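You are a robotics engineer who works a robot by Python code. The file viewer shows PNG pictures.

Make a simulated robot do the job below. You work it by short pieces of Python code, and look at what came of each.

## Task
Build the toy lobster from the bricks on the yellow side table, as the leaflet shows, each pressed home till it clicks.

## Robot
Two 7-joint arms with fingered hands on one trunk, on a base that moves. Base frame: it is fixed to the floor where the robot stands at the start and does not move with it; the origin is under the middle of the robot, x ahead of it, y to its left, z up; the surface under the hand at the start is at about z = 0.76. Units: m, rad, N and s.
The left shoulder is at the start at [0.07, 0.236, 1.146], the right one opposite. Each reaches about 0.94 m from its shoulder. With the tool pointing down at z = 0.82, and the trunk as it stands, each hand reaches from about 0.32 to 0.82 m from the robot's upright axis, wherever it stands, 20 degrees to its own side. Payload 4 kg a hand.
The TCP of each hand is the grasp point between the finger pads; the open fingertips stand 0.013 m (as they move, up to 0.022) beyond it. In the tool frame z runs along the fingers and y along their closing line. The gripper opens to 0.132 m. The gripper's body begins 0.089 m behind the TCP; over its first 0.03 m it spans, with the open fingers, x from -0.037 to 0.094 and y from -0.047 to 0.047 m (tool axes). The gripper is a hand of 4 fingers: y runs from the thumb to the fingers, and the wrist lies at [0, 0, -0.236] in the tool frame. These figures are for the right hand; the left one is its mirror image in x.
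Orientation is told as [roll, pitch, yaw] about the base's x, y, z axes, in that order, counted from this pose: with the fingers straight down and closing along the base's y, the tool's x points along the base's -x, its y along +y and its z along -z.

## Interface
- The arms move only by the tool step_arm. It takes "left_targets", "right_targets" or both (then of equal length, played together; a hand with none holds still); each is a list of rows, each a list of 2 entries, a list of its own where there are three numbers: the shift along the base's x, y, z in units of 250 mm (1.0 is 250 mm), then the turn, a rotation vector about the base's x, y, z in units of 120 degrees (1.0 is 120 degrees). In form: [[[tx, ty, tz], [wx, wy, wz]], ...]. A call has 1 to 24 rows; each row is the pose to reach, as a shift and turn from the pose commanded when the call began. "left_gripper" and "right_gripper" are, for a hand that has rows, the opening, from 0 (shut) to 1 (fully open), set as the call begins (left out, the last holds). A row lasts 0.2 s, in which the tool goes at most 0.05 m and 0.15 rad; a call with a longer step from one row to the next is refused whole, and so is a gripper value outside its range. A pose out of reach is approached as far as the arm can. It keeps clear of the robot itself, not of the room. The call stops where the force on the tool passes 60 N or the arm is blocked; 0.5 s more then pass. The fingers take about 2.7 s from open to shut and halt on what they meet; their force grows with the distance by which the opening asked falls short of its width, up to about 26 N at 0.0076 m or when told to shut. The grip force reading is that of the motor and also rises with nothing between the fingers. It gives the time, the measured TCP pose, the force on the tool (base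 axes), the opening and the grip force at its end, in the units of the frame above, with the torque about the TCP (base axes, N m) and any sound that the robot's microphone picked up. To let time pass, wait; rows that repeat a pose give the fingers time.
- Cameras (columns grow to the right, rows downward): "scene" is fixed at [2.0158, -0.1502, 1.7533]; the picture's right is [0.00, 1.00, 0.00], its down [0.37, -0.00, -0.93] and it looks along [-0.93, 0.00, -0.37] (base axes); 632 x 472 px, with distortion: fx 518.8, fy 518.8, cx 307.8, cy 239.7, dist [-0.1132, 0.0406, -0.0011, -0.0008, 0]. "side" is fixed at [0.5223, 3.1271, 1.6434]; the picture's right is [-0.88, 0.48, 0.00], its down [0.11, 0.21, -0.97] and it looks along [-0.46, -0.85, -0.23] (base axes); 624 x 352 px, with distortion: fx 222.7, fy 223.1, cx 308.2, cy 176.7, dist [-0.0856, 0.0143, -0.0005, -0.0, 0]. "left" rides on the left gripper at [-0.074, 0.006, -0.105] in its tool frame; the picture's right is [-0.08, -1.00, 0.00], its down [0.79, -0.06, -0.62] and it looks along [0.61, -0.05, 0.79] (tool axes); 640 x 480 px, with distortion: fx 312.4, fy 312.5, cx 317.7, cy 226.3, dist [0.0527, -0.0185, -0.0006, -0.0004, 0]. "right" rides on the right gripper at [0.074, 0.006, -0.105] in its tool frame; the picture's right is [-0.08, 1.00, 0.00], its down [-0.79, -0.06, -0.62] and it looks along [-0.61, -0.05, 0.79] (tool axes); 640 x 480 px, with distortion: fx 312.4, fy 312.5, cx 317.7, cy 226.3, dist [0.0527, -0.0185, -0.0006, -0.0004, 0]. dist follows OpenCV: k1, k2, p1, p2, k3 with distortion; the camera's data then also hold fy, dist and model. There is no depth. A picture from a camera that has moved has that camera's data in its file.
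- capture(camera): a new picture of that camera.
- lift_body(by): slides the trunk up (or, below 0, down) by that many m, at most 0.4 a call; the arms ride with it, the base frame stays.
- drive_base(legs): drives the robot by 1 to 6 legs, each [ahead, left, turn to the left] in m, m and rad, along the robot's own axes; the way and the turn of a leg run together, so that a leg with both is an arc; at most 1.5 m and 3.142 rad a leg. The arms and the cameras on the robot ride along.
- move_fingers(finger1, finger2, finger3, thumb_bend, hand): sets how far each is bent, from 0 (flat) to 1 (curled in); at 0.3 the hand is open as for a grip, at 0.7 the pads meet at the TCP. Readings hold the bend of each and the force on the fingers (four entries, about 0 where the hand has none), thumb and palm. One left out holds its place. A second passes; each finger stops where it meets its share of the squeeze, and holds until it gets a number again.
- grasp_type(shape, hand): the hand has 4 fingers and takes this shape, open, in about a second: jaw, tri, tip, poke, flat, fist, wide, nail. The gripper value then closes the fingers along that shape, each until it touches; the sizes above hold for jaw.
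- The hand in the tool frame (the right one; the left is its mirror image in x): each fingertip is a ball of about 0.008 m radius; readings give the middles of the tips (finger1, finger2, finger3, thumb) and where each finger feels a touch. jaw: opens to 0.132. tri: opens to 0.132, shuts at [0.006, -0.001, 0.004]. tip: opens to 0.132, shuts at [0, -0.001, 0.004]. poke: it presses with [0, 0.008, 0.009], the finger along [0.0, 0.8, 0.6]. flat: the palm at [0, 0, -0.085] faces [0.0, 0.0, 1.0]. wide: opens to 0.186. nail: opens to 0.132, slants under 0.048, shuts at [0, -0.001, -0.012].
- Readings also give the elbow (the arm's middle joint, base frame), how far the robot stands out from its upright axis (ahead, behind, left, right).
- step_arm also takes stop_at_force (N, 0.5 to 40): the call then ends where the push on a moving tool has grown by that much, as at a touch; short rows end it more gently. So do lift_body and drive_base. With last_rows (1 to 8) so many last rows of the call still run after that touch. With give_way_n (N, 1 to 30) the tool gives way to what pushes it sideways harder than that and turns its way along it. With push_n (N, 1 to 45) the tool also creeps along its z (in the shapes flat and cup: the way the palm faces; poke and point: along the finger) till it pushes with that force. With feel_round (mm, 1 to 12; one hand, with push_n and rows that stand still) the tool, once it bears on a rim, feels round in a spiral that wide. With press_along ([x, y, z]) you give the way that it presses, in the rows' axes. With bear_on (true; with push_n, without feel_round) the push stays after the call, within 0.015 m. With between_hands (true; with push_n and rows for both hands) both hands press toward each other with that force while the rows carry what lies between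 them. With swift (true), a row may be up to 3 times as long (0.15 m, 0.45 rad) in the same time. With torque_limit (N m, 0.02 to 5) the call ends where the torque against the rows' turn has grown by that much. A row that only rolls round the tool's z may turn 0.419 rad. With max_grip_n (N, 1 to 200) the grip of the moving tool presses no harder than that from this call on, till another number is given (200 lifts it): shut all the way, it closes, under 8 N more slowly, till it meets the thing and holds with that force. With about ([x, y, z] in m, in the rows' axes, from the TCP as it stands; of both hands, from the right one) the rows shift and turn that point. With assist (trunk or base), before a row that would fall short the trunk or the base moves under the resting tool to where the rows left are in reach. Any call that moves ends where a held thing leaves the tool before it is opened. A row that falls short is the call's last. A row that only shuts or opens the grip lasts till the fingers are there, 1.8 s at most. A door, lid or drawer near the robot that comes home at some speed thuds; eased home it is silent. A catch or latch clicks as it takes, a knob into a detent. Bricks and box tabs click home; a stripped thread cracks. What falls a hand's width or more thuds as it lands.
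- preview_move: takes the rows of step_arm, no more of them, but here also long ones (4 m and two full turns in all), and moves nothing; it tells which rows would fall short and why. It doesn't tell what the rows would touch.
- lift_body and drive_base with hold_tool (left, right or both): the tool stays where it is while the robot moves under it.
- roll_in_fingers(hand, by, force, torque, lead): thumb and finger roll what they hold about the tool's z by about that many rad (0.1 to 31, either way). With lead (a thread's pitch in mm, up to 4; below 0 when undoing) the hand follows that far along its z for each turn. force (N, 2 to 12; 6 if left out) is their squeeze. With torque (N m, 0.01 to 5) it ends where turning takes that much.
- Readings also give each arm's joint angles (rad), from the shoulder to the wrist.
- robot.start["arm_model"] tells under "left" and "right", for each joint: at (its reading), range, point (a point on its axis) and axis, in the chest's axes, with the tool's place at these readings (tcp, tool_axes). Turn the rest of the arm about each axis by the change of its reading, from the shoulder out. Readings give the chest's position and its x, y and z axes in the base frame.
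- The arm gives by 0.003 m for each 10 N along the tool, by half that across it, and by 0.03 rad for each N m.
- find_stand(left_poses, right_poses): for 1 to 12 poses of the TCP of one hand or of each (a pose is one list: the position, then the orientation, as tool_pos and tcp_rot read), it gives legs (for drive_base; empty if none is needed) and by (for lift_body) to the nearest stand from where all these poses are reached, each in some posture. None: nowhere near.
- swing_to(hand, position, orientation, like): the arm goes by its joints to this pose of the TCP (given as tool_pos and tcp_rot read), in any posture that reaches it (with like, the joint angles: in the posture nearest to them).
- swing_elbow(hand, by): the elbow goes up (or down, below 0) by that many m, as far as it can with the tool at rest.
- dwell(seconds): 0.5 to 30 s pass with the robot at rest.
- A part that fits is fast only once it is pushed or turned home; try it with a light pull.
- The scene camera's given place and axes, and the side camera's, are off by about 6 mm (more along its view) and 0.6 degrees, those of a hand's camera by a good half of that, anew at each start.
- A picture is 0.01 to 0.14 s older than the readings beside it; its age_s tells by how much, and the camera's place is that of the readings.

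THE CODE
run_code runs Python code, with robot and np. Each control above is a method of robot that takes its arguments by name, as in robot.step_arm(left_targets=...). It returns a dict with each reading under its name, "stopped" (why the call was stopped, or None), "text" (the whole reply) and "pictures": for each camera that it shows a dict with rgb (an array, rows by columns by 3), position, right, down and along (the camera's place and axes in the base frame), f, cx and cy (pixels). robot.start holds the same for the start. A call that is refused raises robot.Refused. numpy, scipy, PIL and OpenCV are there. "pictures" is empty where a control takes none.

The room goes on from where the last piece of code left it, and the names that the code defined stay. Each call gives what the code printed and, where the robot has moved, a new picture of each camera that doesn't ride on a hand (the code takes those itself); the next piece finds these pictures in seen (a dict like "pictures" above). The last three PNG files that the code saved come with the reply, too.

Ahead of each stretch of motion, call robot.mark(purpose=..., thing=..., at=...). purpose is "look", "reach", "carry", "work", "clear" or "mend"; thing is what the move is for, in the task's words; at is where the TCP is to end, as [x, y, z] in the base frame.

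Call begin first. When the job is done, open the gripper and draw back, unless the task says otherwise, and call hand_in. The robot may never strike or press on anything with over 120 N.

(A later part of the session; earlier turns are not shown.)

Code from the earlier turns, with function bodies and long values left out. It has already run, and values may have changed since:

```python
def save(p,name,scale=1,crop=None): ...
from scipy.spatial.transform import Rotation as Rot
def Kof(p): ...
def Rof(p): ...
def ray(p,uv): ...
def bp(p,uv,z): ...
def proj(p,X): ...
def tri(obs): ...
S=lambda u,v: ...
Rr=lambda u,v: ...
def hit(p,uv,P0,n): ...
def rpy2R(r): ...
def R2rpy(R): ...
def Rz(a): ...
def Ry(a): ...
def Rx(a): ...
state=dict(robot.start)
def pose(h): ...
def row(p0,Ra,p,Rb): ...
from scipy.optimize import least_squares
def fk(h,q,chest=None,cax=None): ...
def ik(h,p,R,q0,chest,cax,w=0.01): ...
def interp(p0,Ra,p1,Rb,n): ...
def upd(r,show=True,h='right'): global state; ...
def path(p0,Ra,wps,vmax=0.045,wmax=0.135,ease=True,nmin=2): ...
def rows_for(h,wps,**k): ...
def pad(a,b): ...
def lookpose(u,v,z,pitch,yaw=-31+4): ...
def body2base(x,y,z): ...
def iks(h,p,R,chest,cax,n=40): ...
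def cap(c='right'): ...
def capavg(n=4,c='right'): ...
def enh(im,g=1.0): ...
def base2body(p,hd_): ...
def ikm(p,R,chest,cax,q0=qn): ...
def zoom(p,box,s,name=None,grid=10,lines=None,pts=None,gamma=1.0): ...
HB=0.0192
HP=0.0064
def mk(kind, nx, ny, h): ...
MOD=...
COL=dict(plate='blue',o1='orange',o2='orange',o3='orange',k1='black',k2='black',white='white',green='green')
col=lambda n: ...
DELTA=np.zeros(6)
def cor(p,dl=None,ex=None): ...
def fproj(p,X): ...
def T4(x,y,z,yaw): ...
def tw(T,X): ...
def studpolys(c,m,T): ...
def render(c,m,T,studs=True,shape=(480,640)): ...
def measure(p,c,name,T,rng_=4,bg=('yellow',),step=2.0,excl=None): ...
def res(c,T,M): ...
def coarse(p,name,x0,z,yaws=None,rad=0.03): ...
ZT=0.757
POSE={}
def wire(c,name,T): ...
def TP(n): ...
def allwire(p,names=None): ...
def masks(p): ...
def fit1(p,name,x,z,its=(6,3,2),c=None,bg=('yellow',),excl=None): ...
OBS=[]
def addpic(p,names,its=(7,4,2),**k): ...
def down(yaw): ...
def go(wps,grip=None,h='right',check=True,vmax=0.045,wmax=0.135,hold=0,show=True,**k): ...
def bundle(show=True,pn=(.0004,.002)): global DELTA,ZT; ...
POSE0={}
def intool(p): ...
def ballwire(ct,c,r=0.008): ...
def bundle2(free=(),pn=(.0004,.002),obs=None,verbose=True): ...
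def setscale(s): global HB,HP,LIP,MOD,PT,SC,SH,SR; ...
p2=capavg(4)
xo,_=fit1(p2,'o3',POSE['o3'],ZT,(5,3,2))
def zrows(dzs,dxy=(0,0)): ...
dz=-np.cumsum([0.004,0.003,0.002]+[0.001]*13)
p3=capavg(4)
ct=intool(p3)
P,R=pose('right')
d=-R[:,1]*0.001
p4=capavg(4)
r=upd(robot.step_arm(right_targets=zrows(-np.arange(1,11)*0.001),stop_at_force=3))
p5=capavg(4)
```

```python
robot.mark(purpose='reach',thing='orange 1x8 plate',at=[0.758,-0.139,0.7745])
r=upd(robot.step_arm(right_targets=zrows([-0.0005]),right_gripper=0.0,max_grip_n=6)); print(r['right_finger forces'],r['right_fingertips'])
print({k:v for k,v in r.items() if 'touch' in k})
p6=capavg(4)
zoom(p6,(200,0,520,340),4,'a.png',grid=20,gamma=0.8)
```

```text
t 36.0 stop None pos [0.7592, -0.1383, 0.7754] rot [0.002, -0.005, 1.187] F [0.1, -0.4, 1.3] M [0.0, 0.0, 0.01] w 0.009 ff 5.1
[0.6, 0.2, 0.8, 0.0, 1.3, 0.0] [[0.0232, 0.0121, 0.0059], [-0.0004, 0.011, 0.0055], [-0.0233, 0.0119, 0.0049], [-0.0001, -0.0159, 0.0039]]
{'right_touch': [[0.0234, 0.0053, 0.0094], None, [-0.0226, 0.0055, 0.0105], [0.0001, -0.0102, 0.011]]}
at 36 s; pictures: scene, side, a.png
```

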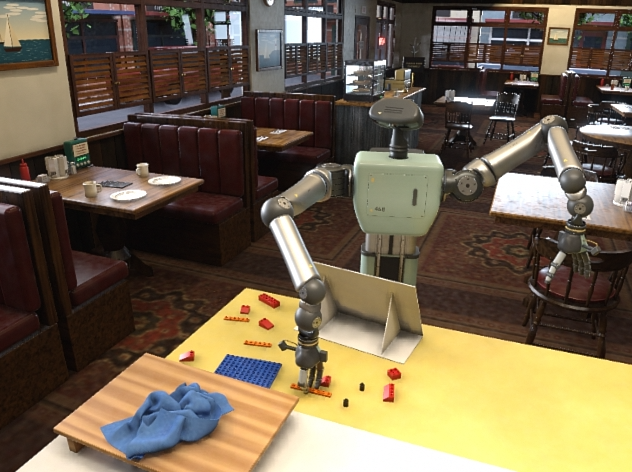

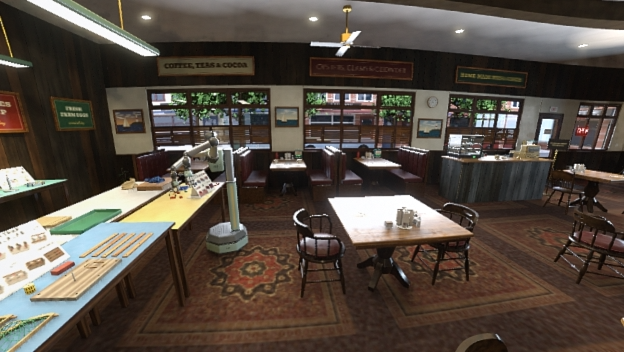

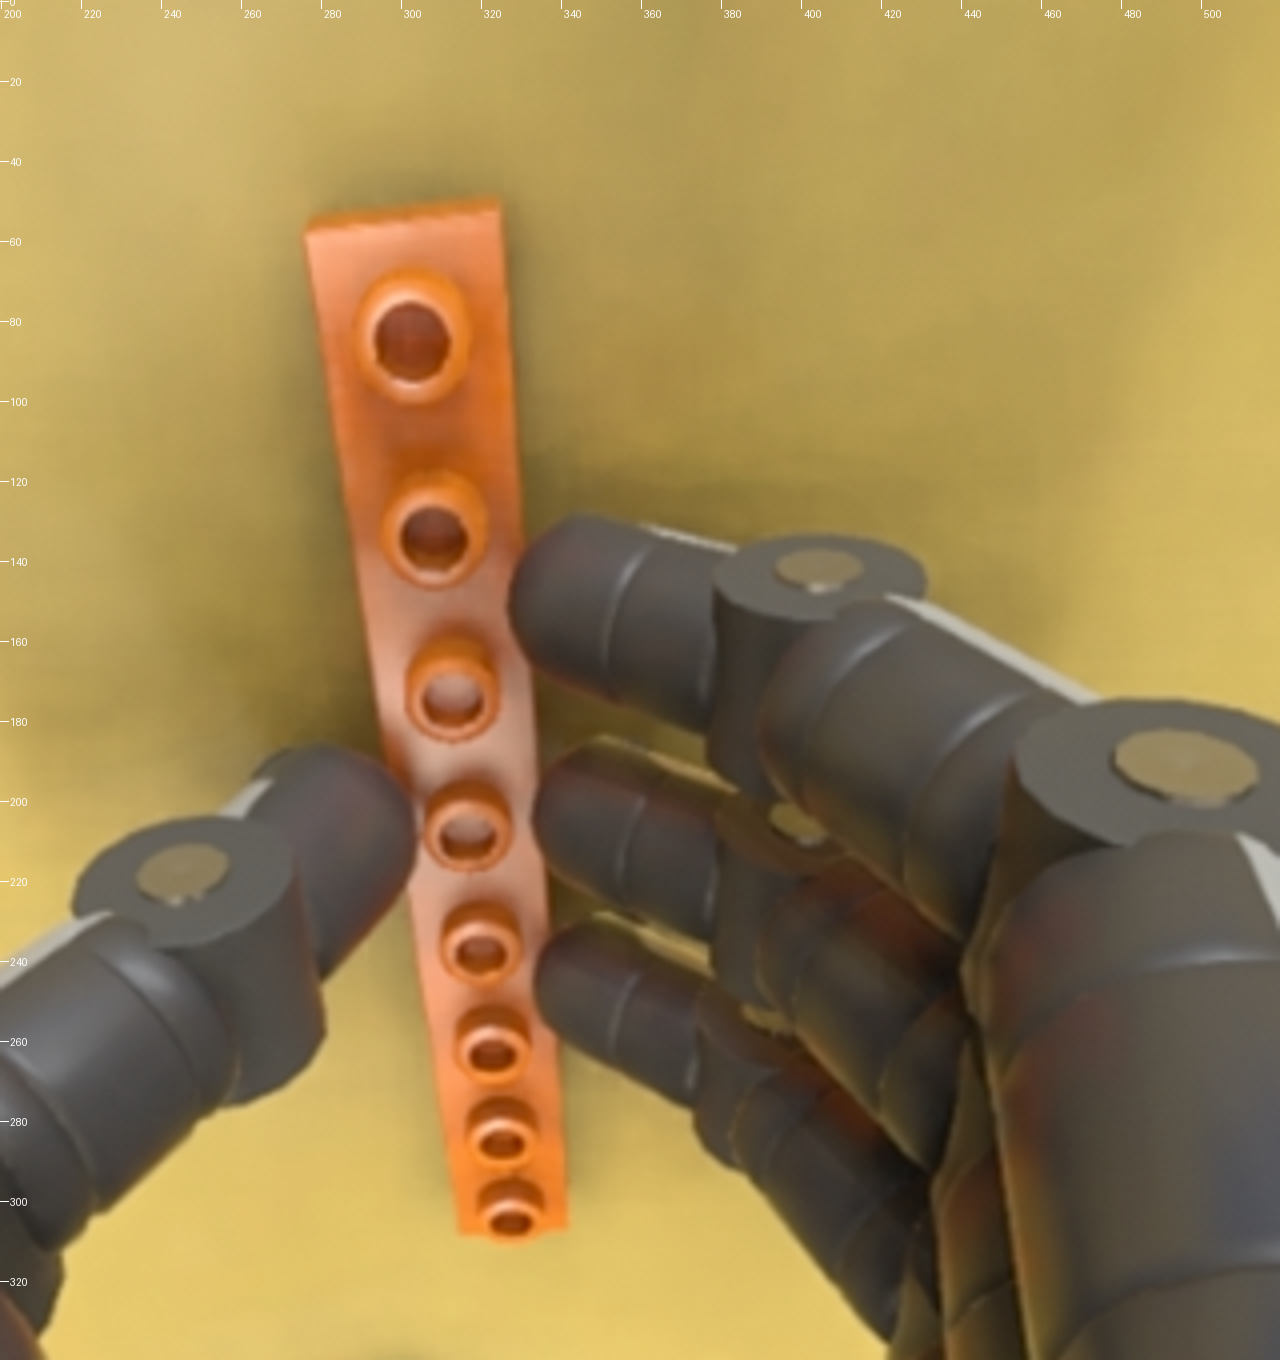

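```python
robot.mark(purpose='carry',thing='orange 1x8 plate',at=[0.67,-0.33,0.786])
r=upd(robot.step_arm(right_targets=zrows([0.003,0.008]))); print(r['right_finger forces'],r['right_fingertips'],r.get('right_touch'))
p7=capavg(4)
zoom(p7,(200,0,520,340),4,'a.png',grid=20,gamma=0.8)
```

```text
t 37.3 stop stopped in row 2 (right hand): the held thing left the tool; the commanded pose is now the measured one pos [0.7581, -0.1391, 0.7826] rot [0.002, -0.005, 1.187] F [0.0, 0.1, 0.9] M [-0.01, 0.0, 0.02] w 0.0 ff 2.5
[0.0, 0.0, 0.0, 0.0, 0.0, 0.0] [[0.0231, 0.0053, 0.0059], [0.0, 0.0068, 0.0061], [-0.0234, 0.0076, 0.0047], [0.0003, -0.0082, 0.004]] None
at 37 s; pictures: scene, side, a.png
```

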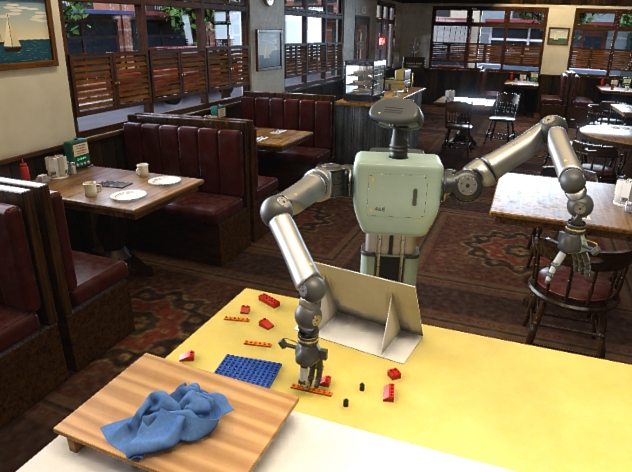

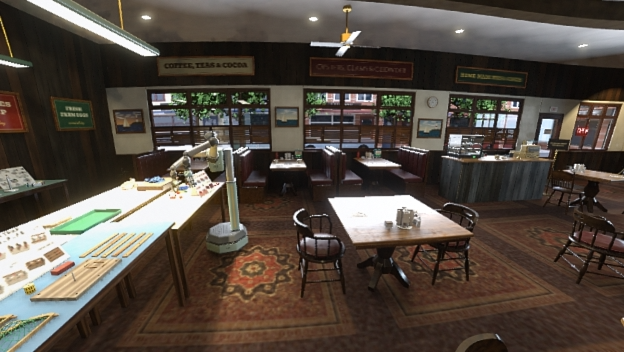

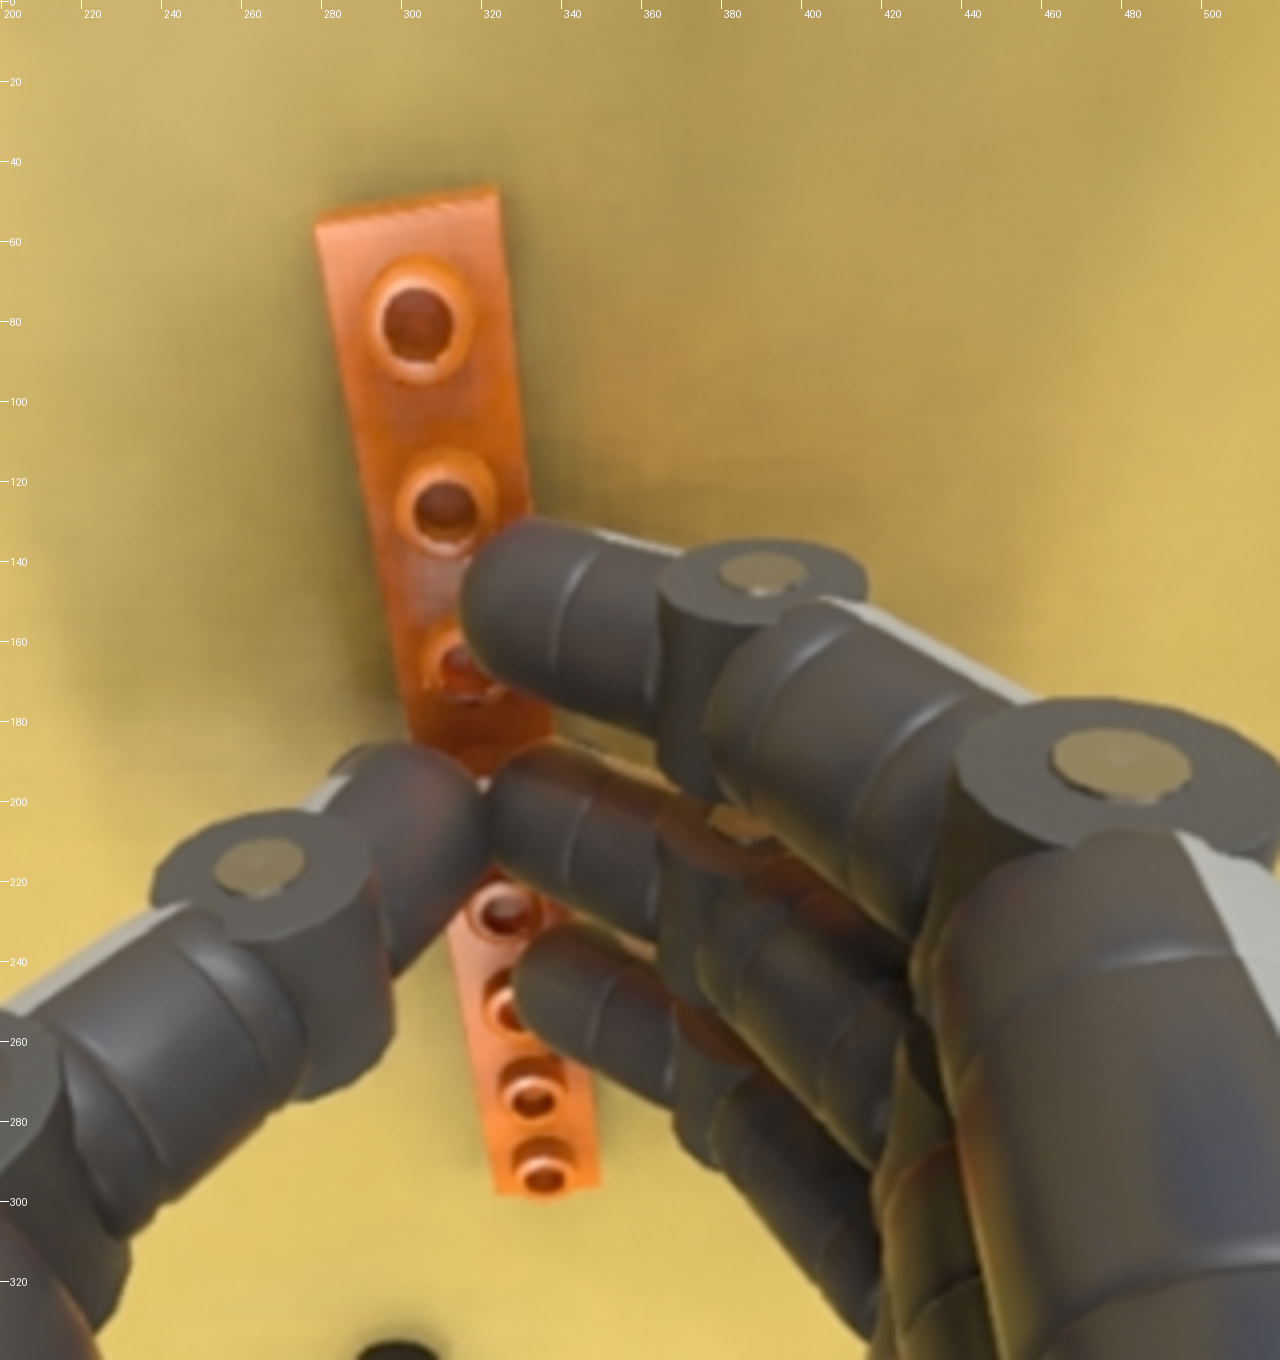

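```python
xo,M=fit1(p7,'o3',POSE['o3'],ZT,(12,8,4,2)); print(xo,np.degrees(xo[2]))
POSE0['o3']=POSE['o3'].copy(); POSE['o3']=xo
P,R=pose('right'); yw=xo[2]-np.pi/2
print(np.degrees(yw))
robot.mark(purpose='mend',thing='orange 1x8 plate',at=[xo[0],xo[1],0.83])
r=go([(P+[0,0,0.03],R),(np.array([xo[0],xo[1],0.83]),down(yw))],vmax=0.02,wmax=0.14,grip=0.06)
r=upd(robot.grasp_type(shape='tip',hand='right')); print(r['right_fingertips'],r['right_bend'],r['right_joint angles'])
p8=capavg(4); ct=intool(p8)
L=[(ballwire(ct,np.array(t)),(255,0,255)) for t in state['right_fingertips']]
zoom(p8,(0,0,640,480),2,'a.png',lines=allwire(p8)+L,grid=40)
```

```text
[ 0.7614 -0.1295  4.3835] 251.15817147637205
161.15817147637205
t 40.6 stop None pos [0.7615, -0.1293, 0.8311] rot [0.002, -0.006, 2.809] F [-0.3, -0.4, -0.3] M [0.01, -0.03, 0.0] w 0.0595 ff 0.1
t 41.5 stop None pos [0.7614, -0.1309, 0.8311] rot [0.002, -0.005, 2.808] F [0.0, -0.8, 0.0] M [-0.03, -0.02, 0.01] w 0.1284 ff 0.1
[[0.0231, 0.0998, -0.0085], [-0.0007, 0.0723, 0.005], [-0.0227, 0.0973, -0.0078], [-0.0001, -0.0721, 0.0045]] [0.04, 0.3, 0.08, 0.32] [1.682, 0.457, -2.206, 1.326, -1.023, 0.232, -2.042]
at 42 s; pictures: scene, side, a.png
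```

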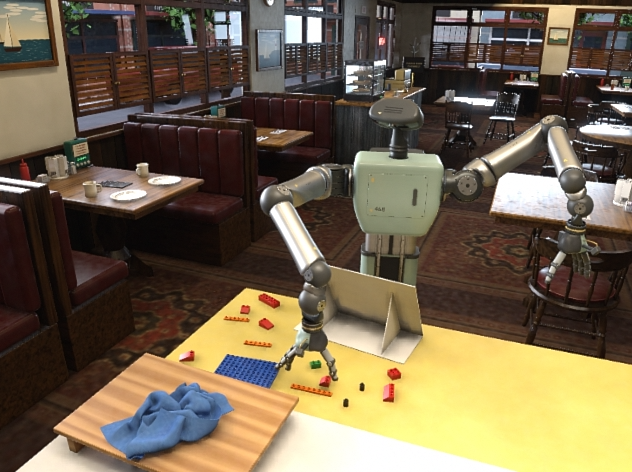

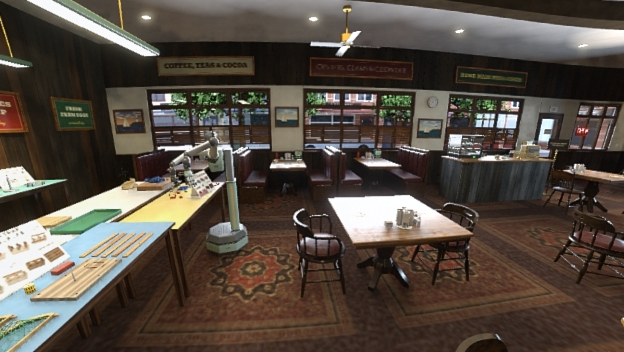

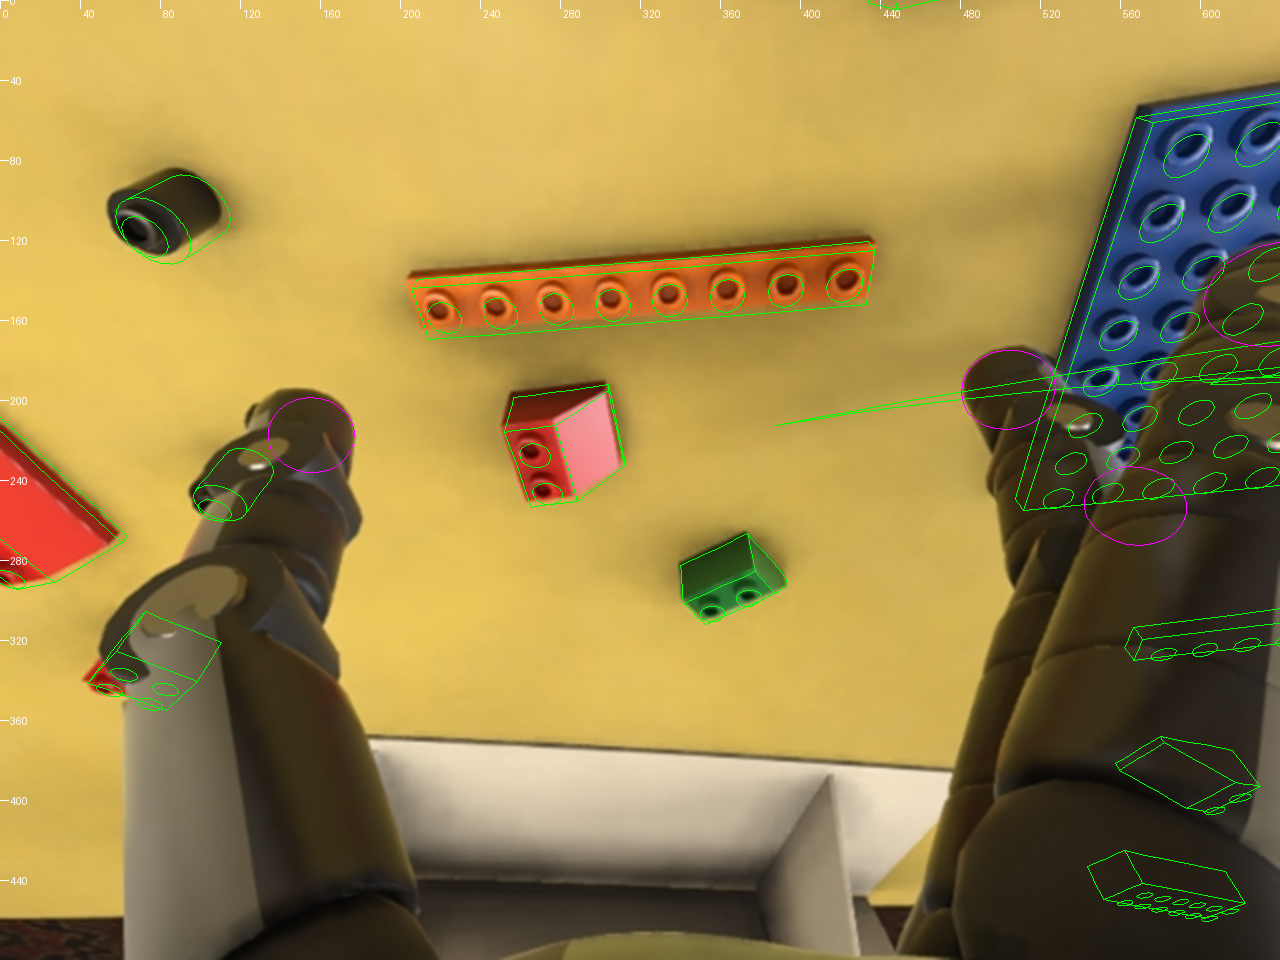

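```python
POSE['o3_0']=POSE0.pop('o3'); OBS[:]=[(p,'o3_0' if n=='o3' else n,M) for p,n,M in OBS]
def allwire(p,names=None,c=None):
    c=c or cor(p); L=[]
    for n in names or [n for n in POSE if '_' not in n]:
        Xc=(tw(TP(n),MOD[n]['V'])-c['position'])@Rof(c).T
        if Xc[:,2].min()>0.03 and np.abs(Xc[:,:2]/Xc[:,2:]).min(0).max()<1.1 and np.abs(Xc[:,:2]/Xc[:,2:]).max()<2.6: L+=wire(c,n,TP(n))
    return L
addpic(p8,['o3','s4','green','k2','plate'],its=(8,5,3,2))
addpic(p7,['o3'],its=(5,3,2))
ZTOUCH=None
bundle2((),pn=(.0006,.002),verbose=False); v=bundle2(('scale','bias'),pn=(.0006,.002),verbose=True); bundle2(('scale','bias','f'),pn=(.0006,.002),verbose=False)
```

```text
o3 244 rms 0.41 mean 0.21 [ 2.5 -0.3 -0.4]
s4 78 rms 0.69 mean 0.07 [ 2.4  0.4 -1.1]
green 45 rms 0.37 mean 0.09 [ 2.4  0.  -0.3]
k2 55 rms 0.24 mean 0.06 [ 2.3  0.5 25.6]
plate 62 rms 0.31 mean -0.03 [ 1.5  0.4 -0.1]
o3 156 rms 0.27 mean -0.07 [ 0.  0. -0.]
() cost 241.6 DELTA [-2.2  1.7  1.3 -2.2  3.3  1.2] ZT 0.7645 extra [-0. -0.  0. -0. -0.  0.]
('scale', 'bias') cost 234.1 DELTA [-2.1  1.9  1.4 -2.8  3.6  1.8] ZT 0.7653 extra [ 0.0008  0.      0.     -0.     -0.      0.1019]
[[ 0.4 -0.2  0.5  0.8  0.9  0.9]
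 [-0.3  0.5 -1.4 -0.5 -0.7 -0.3]
 [ 0.   0.1 -0.2 -2.   0.4 -0.5]
 [-0.1 -0.2  0.5  1.5  2.4  1.5]
 [ 0.2 -0.4  0.7  0.4  0.1 -0.6]
 [ 0.3 -0.  -0.9 -0.7 -1.   0.8]
 [-0.4  0.2  0.7  1.3 -0.8 -2.1]
 [-0.   0.2  0.1 -1.   1.3 -1.7]
 [-0.2 -0.2  0.1 -0.1 -2.2  2.2]]
   0 plate 169 rms 0.24 mean 0.01
   0 s3 39 rms 0.34 mean -0.19
   0 white 14 rms 0.28 mean 0.01
   1 plate 70 rms 0.19 mean -0.06
   1 white 31 rms 0.22 mean -0.13
   1 o3_0 75 rms 0.40 mean -0.08
   1 s4 32 rms 0.31 mean 0.01
   1 green 46 rms 0.40 mean 0.27
   1 k1 19 rms 0.78 mean 0.27
   1 k2 18 rms 0.23 mean 0.20
   1 r22 21 rms 0.12 mean 0.08
   1 s5 33 rms 0.19 mean 0.01
   2 plate 76 rms 0.16 mean 0.08
   2 o2 21 rms 0.11 mean 0.01
   2 s3 13 rms 0.21 mean -0.15
   2 s2 23 rms 0.21 mean -0.04
   2 s1 18 rms 0.25 mean -0.19
   2 o1 24 rms 0.11 mean -0.08
   2 b26 50 rms 0.13 mean 0.08
   3 s1 46 rms 0.39 mean -0.31
   3 o1 67 rms 0.35 mean 0.10
   3 s2 41 rms 0.20 mean -0.08
   3 b26 46 rms 0.12 mean 0.07
   4 o3_0 213 rms 0.26 mean 0.08
   4 white 96 rms 0.13 mean 0.05
   4 green 79 rms 0.40 mean 0.07
   4 k2 33 rms 0.45 mean -0.37
   5 o3_0 251 rms 0.28 mean 0.06
   5 k2 42 rms 0.22 mean -0.19
   5 k1 41 rms 0.15 mean 0.12
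   6 o3_0 268 rms 0.24 mean 0.01
   6 k2 45 rms 0.16 mean -0.13
   6 k1 34 rms 0.61 mean 0.35
   7 o3 244 rms 0.35 mean 0.20
   7 s4 78 rms 0.70 mean 0.05
   7 green 45 rms 0.39 mean 0.04
   7 k2 55 rms 0.25 mean 0.07
   7 plate 62 rms 0.31 mean -0.01
   8 o3 156 rms 0.25 mean -0.02
('scale', 'bias', 'f') cost 233.9 DELTA [-2.2  1.8  1.3 -3.   3.8  1.7] ZT 0.7653 extra [ 0.      0.0016  0.     -0.     -0.      0.1042]
at 42 s; pictures: none, as the robot has not moved
```

```python
ZTOUCH=None; bundle(pn=(.0006,.002),show=False); print(DELTA*1000,ZT)
def fit6(p,c,name,T,its=(6,3,2),bg=('yellow',),sig=(.01,.01,.01,.1,.1,.1),excl=None):
    R_,t_=T; R00,t00=T
    for r_ in its:
        M=measure(p,c,name,(R_,t_),r_,bg,excl=excl)
        def f(v):
            T_=(Rot.from_rotvec(v[3:]).as_matrix()@R00,t00+v[:3]); e=res(c,T_,M)
            e=np.sign(e)*np.sqrt(2*0.16*(np.sqrt(1+e*e/0.16)-1))
            return np.r_[e/0.3*min(1,np.sqrt(40/len(e))),v/np.array(sig)]
        s=least_squares(f,np.zeros(6),x_scale=[.001]*3+[.01]*3); v=s.x
        R_,t_=Rot.from_rotvec(v[3:]).as_matrix()@R00,t00+v[:3]
    sd=np.sqrt(np.diag(np.linalg.inv(s.jac.T@s.jac))); e=res(c,(R_,t_),M)
    return (R_,t_),sd,e,M
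for p in (p3,p5,p6):
    x,_=fit1(p,'o3',POSE['o3_0'],ZT,(12,8,4,2))
    T,sd,e,M=fit6(p,cor(p),'o3',T4(x[0],x[1],ZT,x[2]),sig=(.01,.01,.01,.003,.003,.1))
    P,R=p['tool']; print(P,T[1],'in tool',R.T@(T[1]-P),sd[:3],e.std())
    ct=intool(p); print(ct['position'])
zoom(p6,(260,40,360,140),10,'a.png',lines=wire(cor(p6),'o3',T),grid=10)
zoom(p8,(190,105,290,185),10,'b.png',lines=allwire(p8,['o3'],cor(p8,ex=p8['ex'])),grid=10)
zoom(p8,(230,180,330,265),10,'c.png',lines=allwire(p8,['s4'],cor(p8,ex=p8['ex'])),grid=10)
```

```text
[-2.1511  1.7215  1.3351 -2.2371  3.3296  1.217 ] 0.7645452874888043
[ 0.7561 -0.139   0.7752] [ 0.7618 -0.1315  0.7653] in tool [-0.0091 -0.0025  0.01  ] [0.     0.0001 0.0003] 0.24509562208198635
[ 0.0732  0.0033 -0.1065]
[ 0.7578 -0.1406  0.7751] [ 0.7626 -0.1293  0.7647] in tool [-0.0122 -0.0002  0.0105] [0.     0.0001 0.0003] 0.26156565811078303
[ 0.07    0.0037 -0.1058]
[ 0.7592 -0.1383  0.7754] [ 0.7633 -0.131   0.7648] in tool [-0.0083 -0.0011  0.0106] [0.     0.0001 0.0003] 0.246711593564451
[ 0.0737  0.0045 -0.1059]
at 42 s; pictures: a.png, b.png, c.png
```

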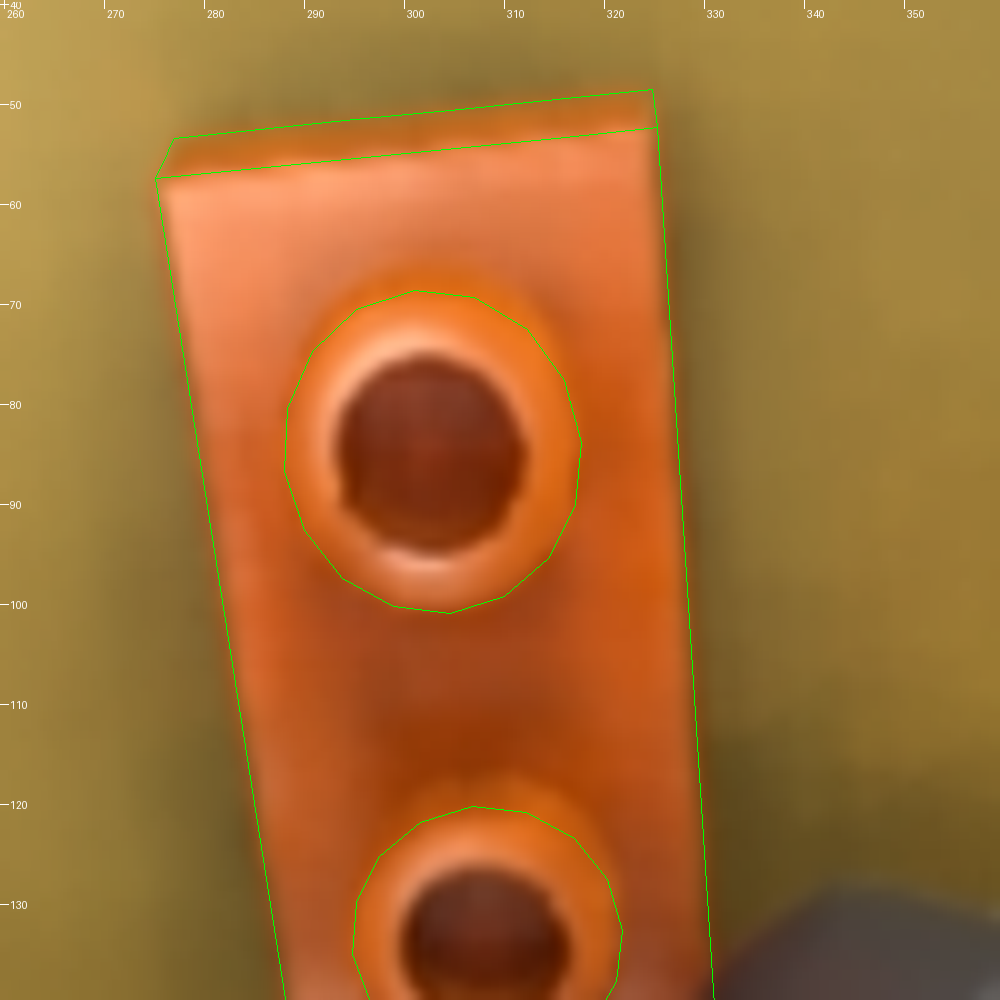

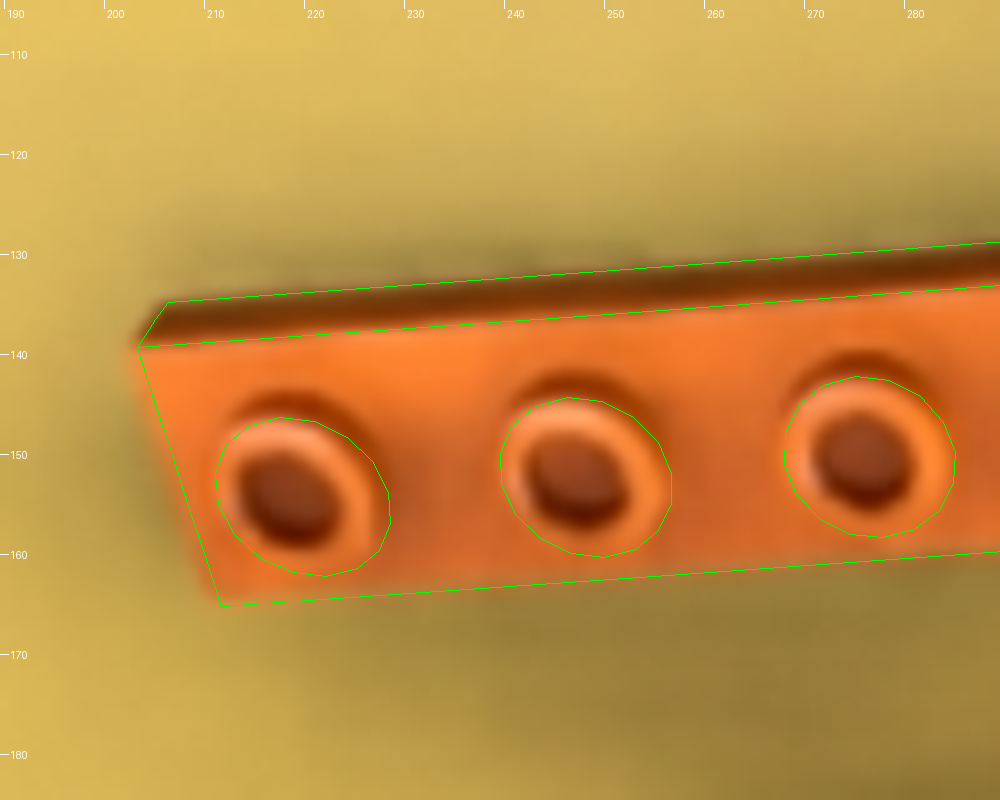

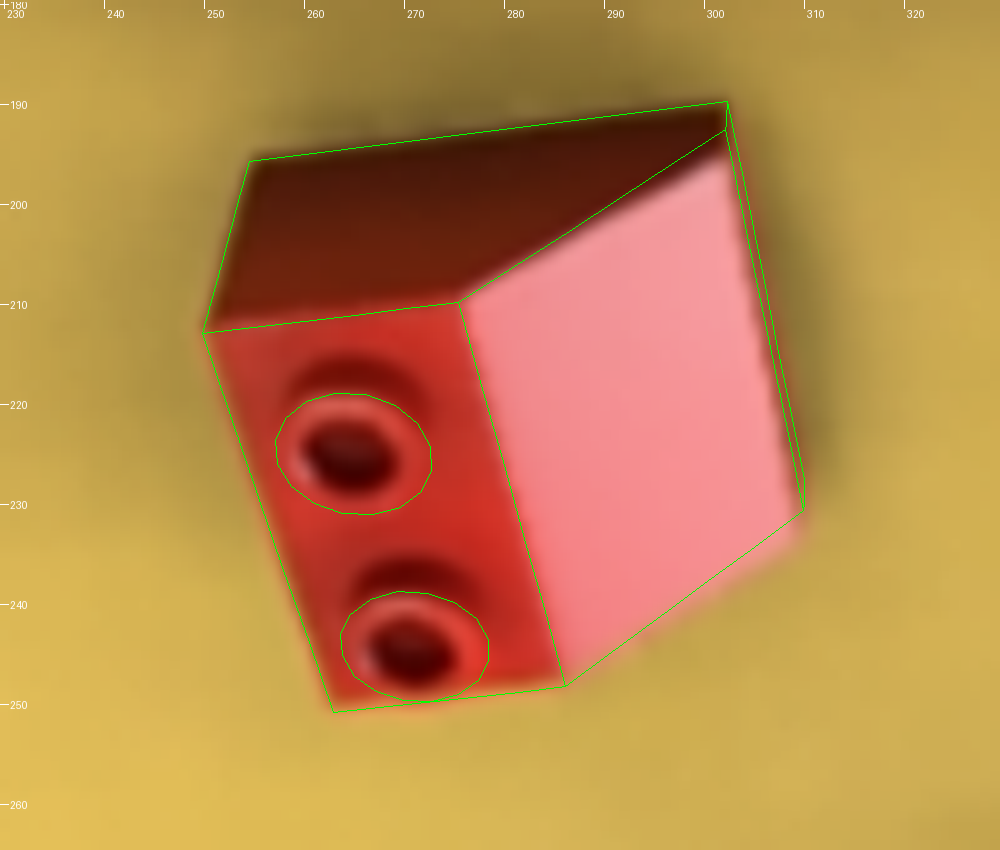

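```python
def remodel():
    global MOD
    MOD=dict(plate=mk('box',12,8,HP),o3=mk('box',8,1,HP),o1=mk('box',6,1,HP),o2=mk('box',6,1,HP),b26=mk('box',6,2,HB),r22=mk('box',2,2,HB),white=mk('box',2,2,HB),
     s1=mk('slope',2,2,HB),s4=mk('slope',2,2,HB),green=mk('slope',2,2,HB),s2=mk('slope',3,2,HB),s3=mk('slope',3,2,HB),s5=mk('slope',2,4,HB),k1=mk('round',1,1,HB),k2=mk('round',1,1,HB))
    for n in list(MOD):
        for k in range(3): MOD[n+'_%d'%k]=MOD[n]
LIP=0.0063; SH=0.0044; SR=0.0047; remodel()
col=lambda n:COL.get(n.split('_')[0],'red')
for i,(p,n,M) in enumerate(OBS):
    if MOD[n]['kind']!='box':
        c=cor(p,ex=p['ex']); M2=measure(p,c,n,TP(n),2)
        if M2 is not None: OBS[i]=(p,n,M2)
bundle(pn=(.0007,.002))
x,y,a=POSE['o3']; Rg=down(a-np.pi/2)
tgt=np.array([x,y,0.790])+Rg[:,1]*0.0005
robot.mark(purpose='reach',thing='orange 1x8 plate',at=[x,y,0.775])
r=go([(tgt,Rg)],grip=0.132,vmax=0.015); print(tgt,np.degrees(a-np.pi/2),r['right_fingertips'])
p9=capavg(4); ct=intool(p9); print(ct['position'])
xo,M=fit1(p9,'o3',POSE['o3'],ZT,(8,4,2)); P,R=p9['tool']; print(R.T@(np.r_[xo[:2],ZT]-P),np.degrees(xo[2]))
L=[(ballwire(ct,np.array(t)),(255,0,255)) for t in state['right_fingertips']]
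zoom(p9,(100,100,560,300),3,'a.png',lines=allwire(p9)+L,grid=20,gamma=0.8)
```

```text
DELTA [-1.92  1.25  1.09 -2.77  2.52 -1.24] sd [0.52 1.9  2.38 1.03 1.42 1.96] ZT 0.7640 0.003 cost 172.6
[[ 0.5  0.3  0.6 -0.  -1.  -0.5]
 [-0.2  0.8 -2.1 -0.8  0.6  0.1]
 [-0.1  0.4 -0.9 -2.4 -0.7 -0.4]
 [ 0.3 -0.4 -0.   2.2  2.1  1.9]
 [ 0.1 -0.6  1.1  0.   0.2 -0.1]
 [ 0.1 -0.2 -0.7 -0.2 -0.7  0.8]
 [-0.7 -0.1  1.   1.4  0.  -2.1]
 [ 0.3  0.2  0.3 -0.9  1.8 -1.4]
 [-0.5 -0.3  0.7  0.4 -2.1  1.7]]
t 42.7 stop None pos [0.7632, -0.1285, 0.7889] rot [-0.005, -0.001, 2.818] F [-0.7, -0.6, -0.8] M [0.01, -0.01, 0.03] w 0.1319 ff 0.0
[ 0.7625 -0.13    0.79  ] 161.15135143462373 [[0.0231, 0.1019, -0.0118], [-0.0004, 0.0739, 0.0054], [-0.0231, 0.1014, -0.0123], [0.0002, -0.0765, 0.0035]]
[ 0.0729  0.0035 -0.1064]
[-0.0009  0.0009  0.0249] 251.10147585045948
at 43 s; pictures: scene, side, a.png
```

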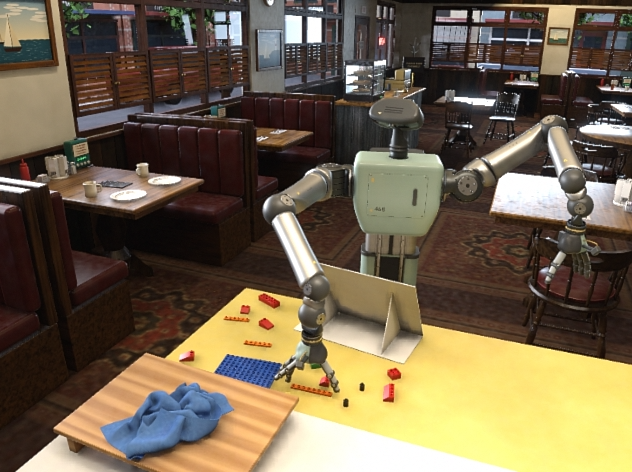

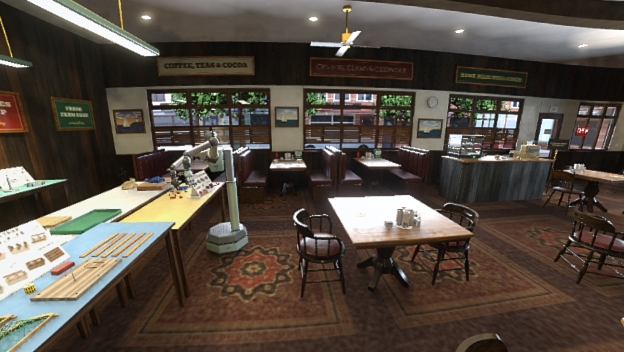

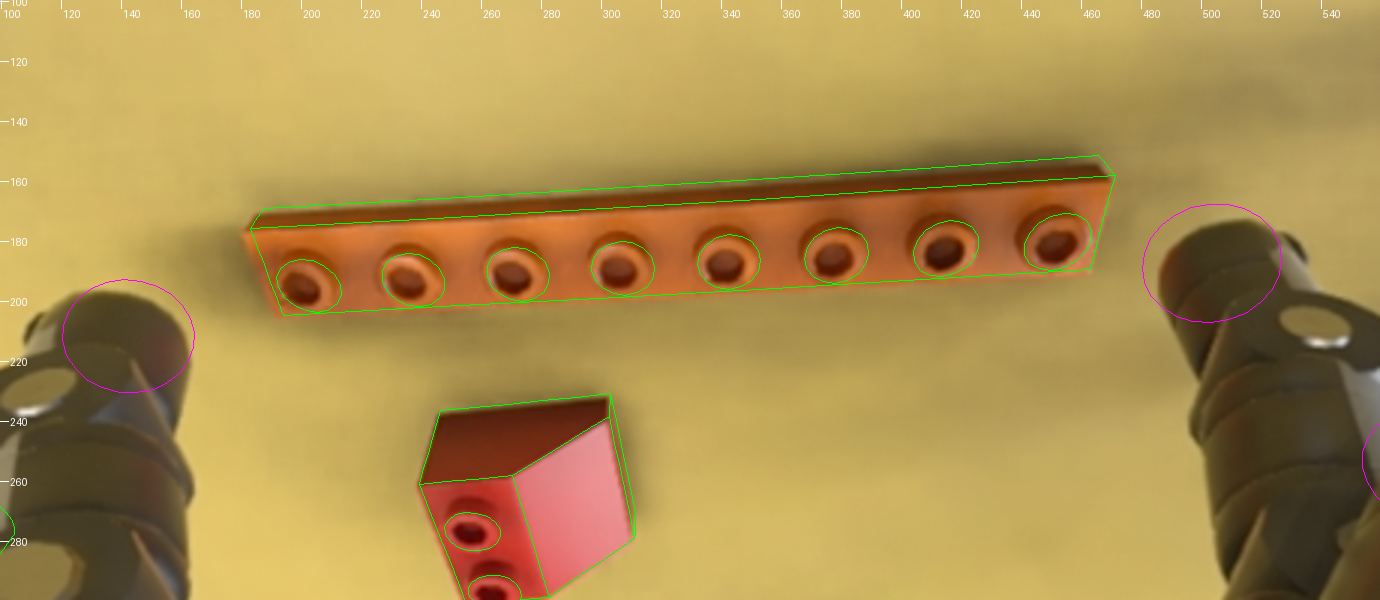

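```python
ex=np.array([1.,0,0]); a1=hit(ct,(162,214),np.zeros(3),ex); a2=hit(ct,(486,192),np.zeros(3),ex); print(a1,a2,(a1+a2)/2)
dz=-np.cumsum([0.004,0.004,0.002]+[0.001]*12)
r=upd(robot.step_arm(right_targets=zrows(dz),stop_at_force=3)); print(r['right_finger forces'],r.get('right_touch'),r['right_fingertips'])
p10=capavg(4); ct=intool(p10); print(ct['position'])
xo,M=fit1(p10,'o3',POSE['o3'],ZT,(8,4,2)); T,sd,e,M=fit6(p10,cor(p10),'o3',T4(xo[0],xo[1],ZT,xo[2]),sig=(.01,.01,.01,.003,.003,.1)); P,R=p10['tool']; print(R.T@(T[1]-P),np.degrees(xo[2]))
zoom(p10,(100,100,560,300),3,'a.png',lines=allwire(p10),grid=20,gamma=0.8)
```

```text
[ 0.     -0.0677  0.0013] [0.     0.066  0.0024] [ 0.     -0.0008  0.0019]
t 46.1 stop stopped in row 14 (right hand): the force on the tool changed by as much as was asked; the commanded pose now lies on the row's line, as far along as the tool got pos [0.7629, -0.1288, 0.7716] rot [-0.003, -0.001, 2.816] F [0.1, 0.1, 2.3] M [-0.06, 0.03, 0.03] w 0.1321 ff 0.0
[0.1, 1.9, 0.0, 0.0, 0.3, 0.0] [None, [-0.0004, 0.0734, 0.0123], None, None] [[0.0231, 0.1019, -0.0118], [-0.0004, 0.0739, 0.0054], [-0.0231, 0.1014, -0.0123], [0.0002, -0.0765, 0.0035]]
[ 0.0729  0.0034 -0.1066]
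[-0.0004  0.0005  0.0069] 251.08812650003702
at 46 s; pictures: scene, side, a.png
```

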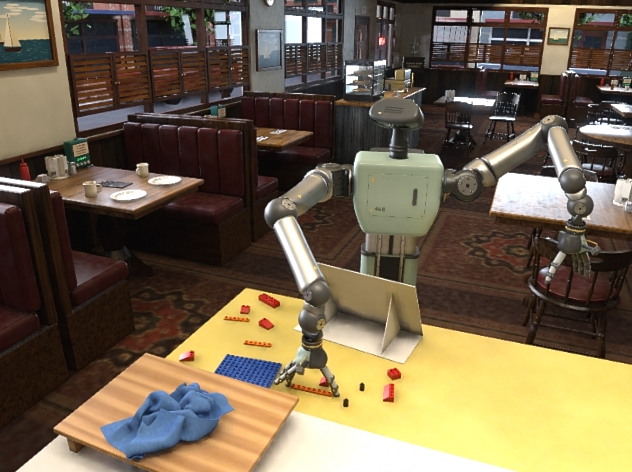

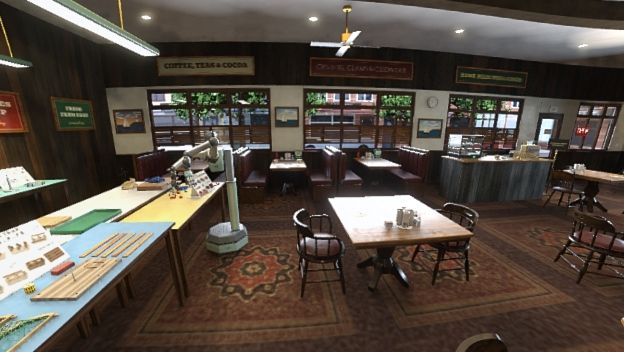

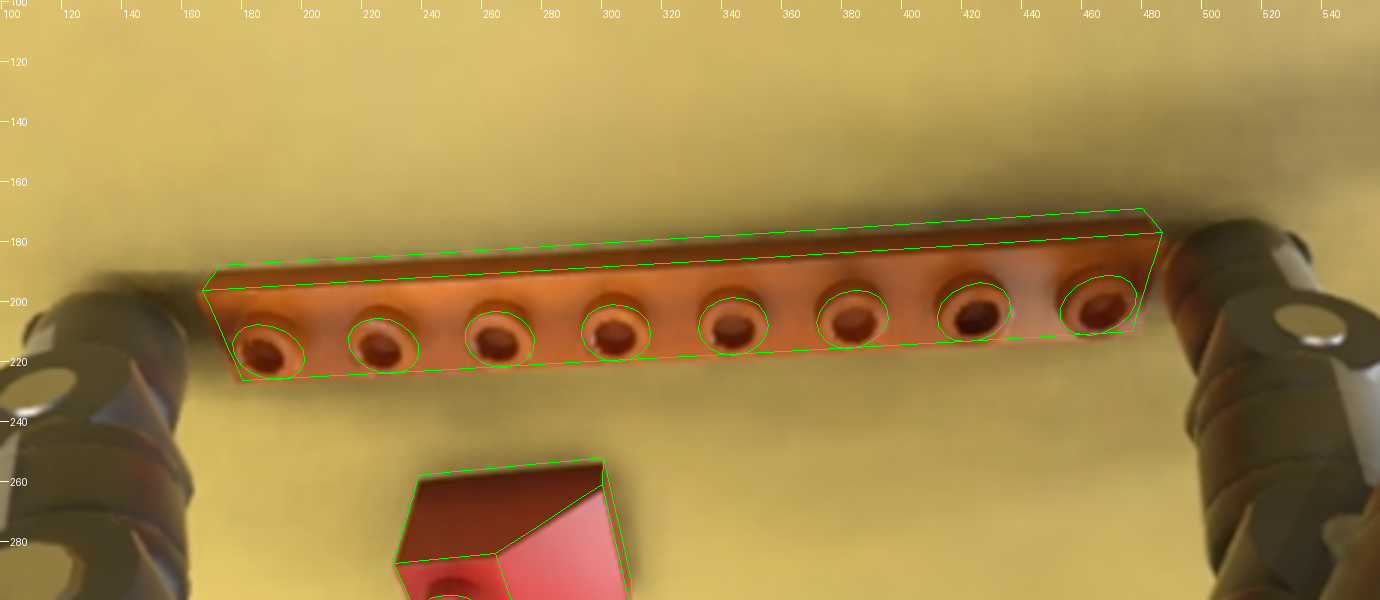

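```python
addpic(p9,['o3','s4'],its=(5,3,2)); addpic(p10,['o3','s4'],its=(5,3,2))
ZTOUCH=0.7596; bundle(pn=(.0007,.002))
r=upd(robot.step_arm(right_targets=zrows([0.0012]),right_gripper=0.0,max_grip_n=10)); print(r['right_finger forces'],r.get('right_touch'),r['right_fingertips'])
p11=capavg(2); zoom(p11,(100,100,560,300),3,'a.png',grid=20,gamma=0.8)
if r['right_grip_width']>0.118:
    robot.mark(purpose='carry',thing='orange 1x8 plate',at=[0.67,-0.33,0.78])
    r=upd(robot.step_arm(right_targets=zrows([0.004,0.012]))); print(r['right_finger forces'],r.get('right_touch'),r['right_fingertips'])
    p12=capavg(4); zoom(p12,(100,100,560,300),3,'b.png',grid=20,gamma=0.8)
```

```text
o3 201 rms 0.77 mean -0.05 [-0.5  0.6 -0. ]
s4 92 rms 0.28 mean 0.10 [-0.4  0.9 -0.3]
o3 176 rms 0.58 mean 0.07 [-1.  -0.4 -0.1]
s4 97 rms 0.24 mean -0.13 [-0.9  0.5 -0.1]
DELTA [-1.63 -1.63  4.45 -3.15  2.15 -1.7 ] sd [0.42 0.44 0.44 1.   1.34 1.88] ZT 0.7597 0.0004 cost 215.4
[[ 0.5  0.2  0.6  0.1 -1.  -0.5]
 [-0.2  0.8 -2.2 -0.7  0.7  0.2]
 [-0.1  0.4 -0.9 -2.2 -0.7 -0.3]
 [ 0.3 -0.5  0.   2.3  2.1  2. ]
 [ 0.1 -0.4  1.1  0.2  0.5  0.1]
 [ 0.1 -0.1 -0.7 -0.3 -0.7  0.9]
 [-0.7  0.   1.   1.4  0.1 -2. ]
 [ 0.1  0.5  0.5 -0.9  1.6 -1.4]
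 [-0.5 -0.3  0.6  0.5 -2.   1.5]
 [ 0.4 -0.4 -0.  -1.2  0.2 -0.4]
 [-0.1 -0.3  0.3  0.6 -0.5 -0.4]]
t 46.8 stop None pos [0.763, -0.1284, 0.7718] rot [-0.005, -0.001, 2.816] F [-0.2, -0.3, 0.4] M [0.0, 0.0, 0.01] w 0.122 ff 7.2
[0.1, 1.7, 0.0, 0.0, 1.5, 0.1] [None, [-0.0003, 0.0653, 0.0071], None, [0.0008, -0.0629, 0.007]] [[0.0231, 0.1019, -0.0118], [0.0003, 0.0708, 0.004], [-0.0231, 0.1014, -0.0123], [-0.0002, -0.0711, 0.0032]]
t 47.7 stop None pos [0.7636, -0.1279, 0.7832] rot [-0.008, -0.001, 2.816] F [-0.4, 0.3, 0.5] M [-0.02, -0.04, -0.01] w 0.1188 ff 5.3
[0.0, 0.7, 0.0, 0.1, 0.8, 0.0] [None, [-0.0006, 0.058, 0.0134], None, [0.0, -0.0628, 0.0147]] [[0.0231, 0.0913, -0.0042], [-0.0002, 0.0621, 0.007], [-0.023, 0.0889, -0.0016], [0.0002, -0.0668, 0.0061]]
at 48 s; pictures: scene, side, a.png, b.png
```

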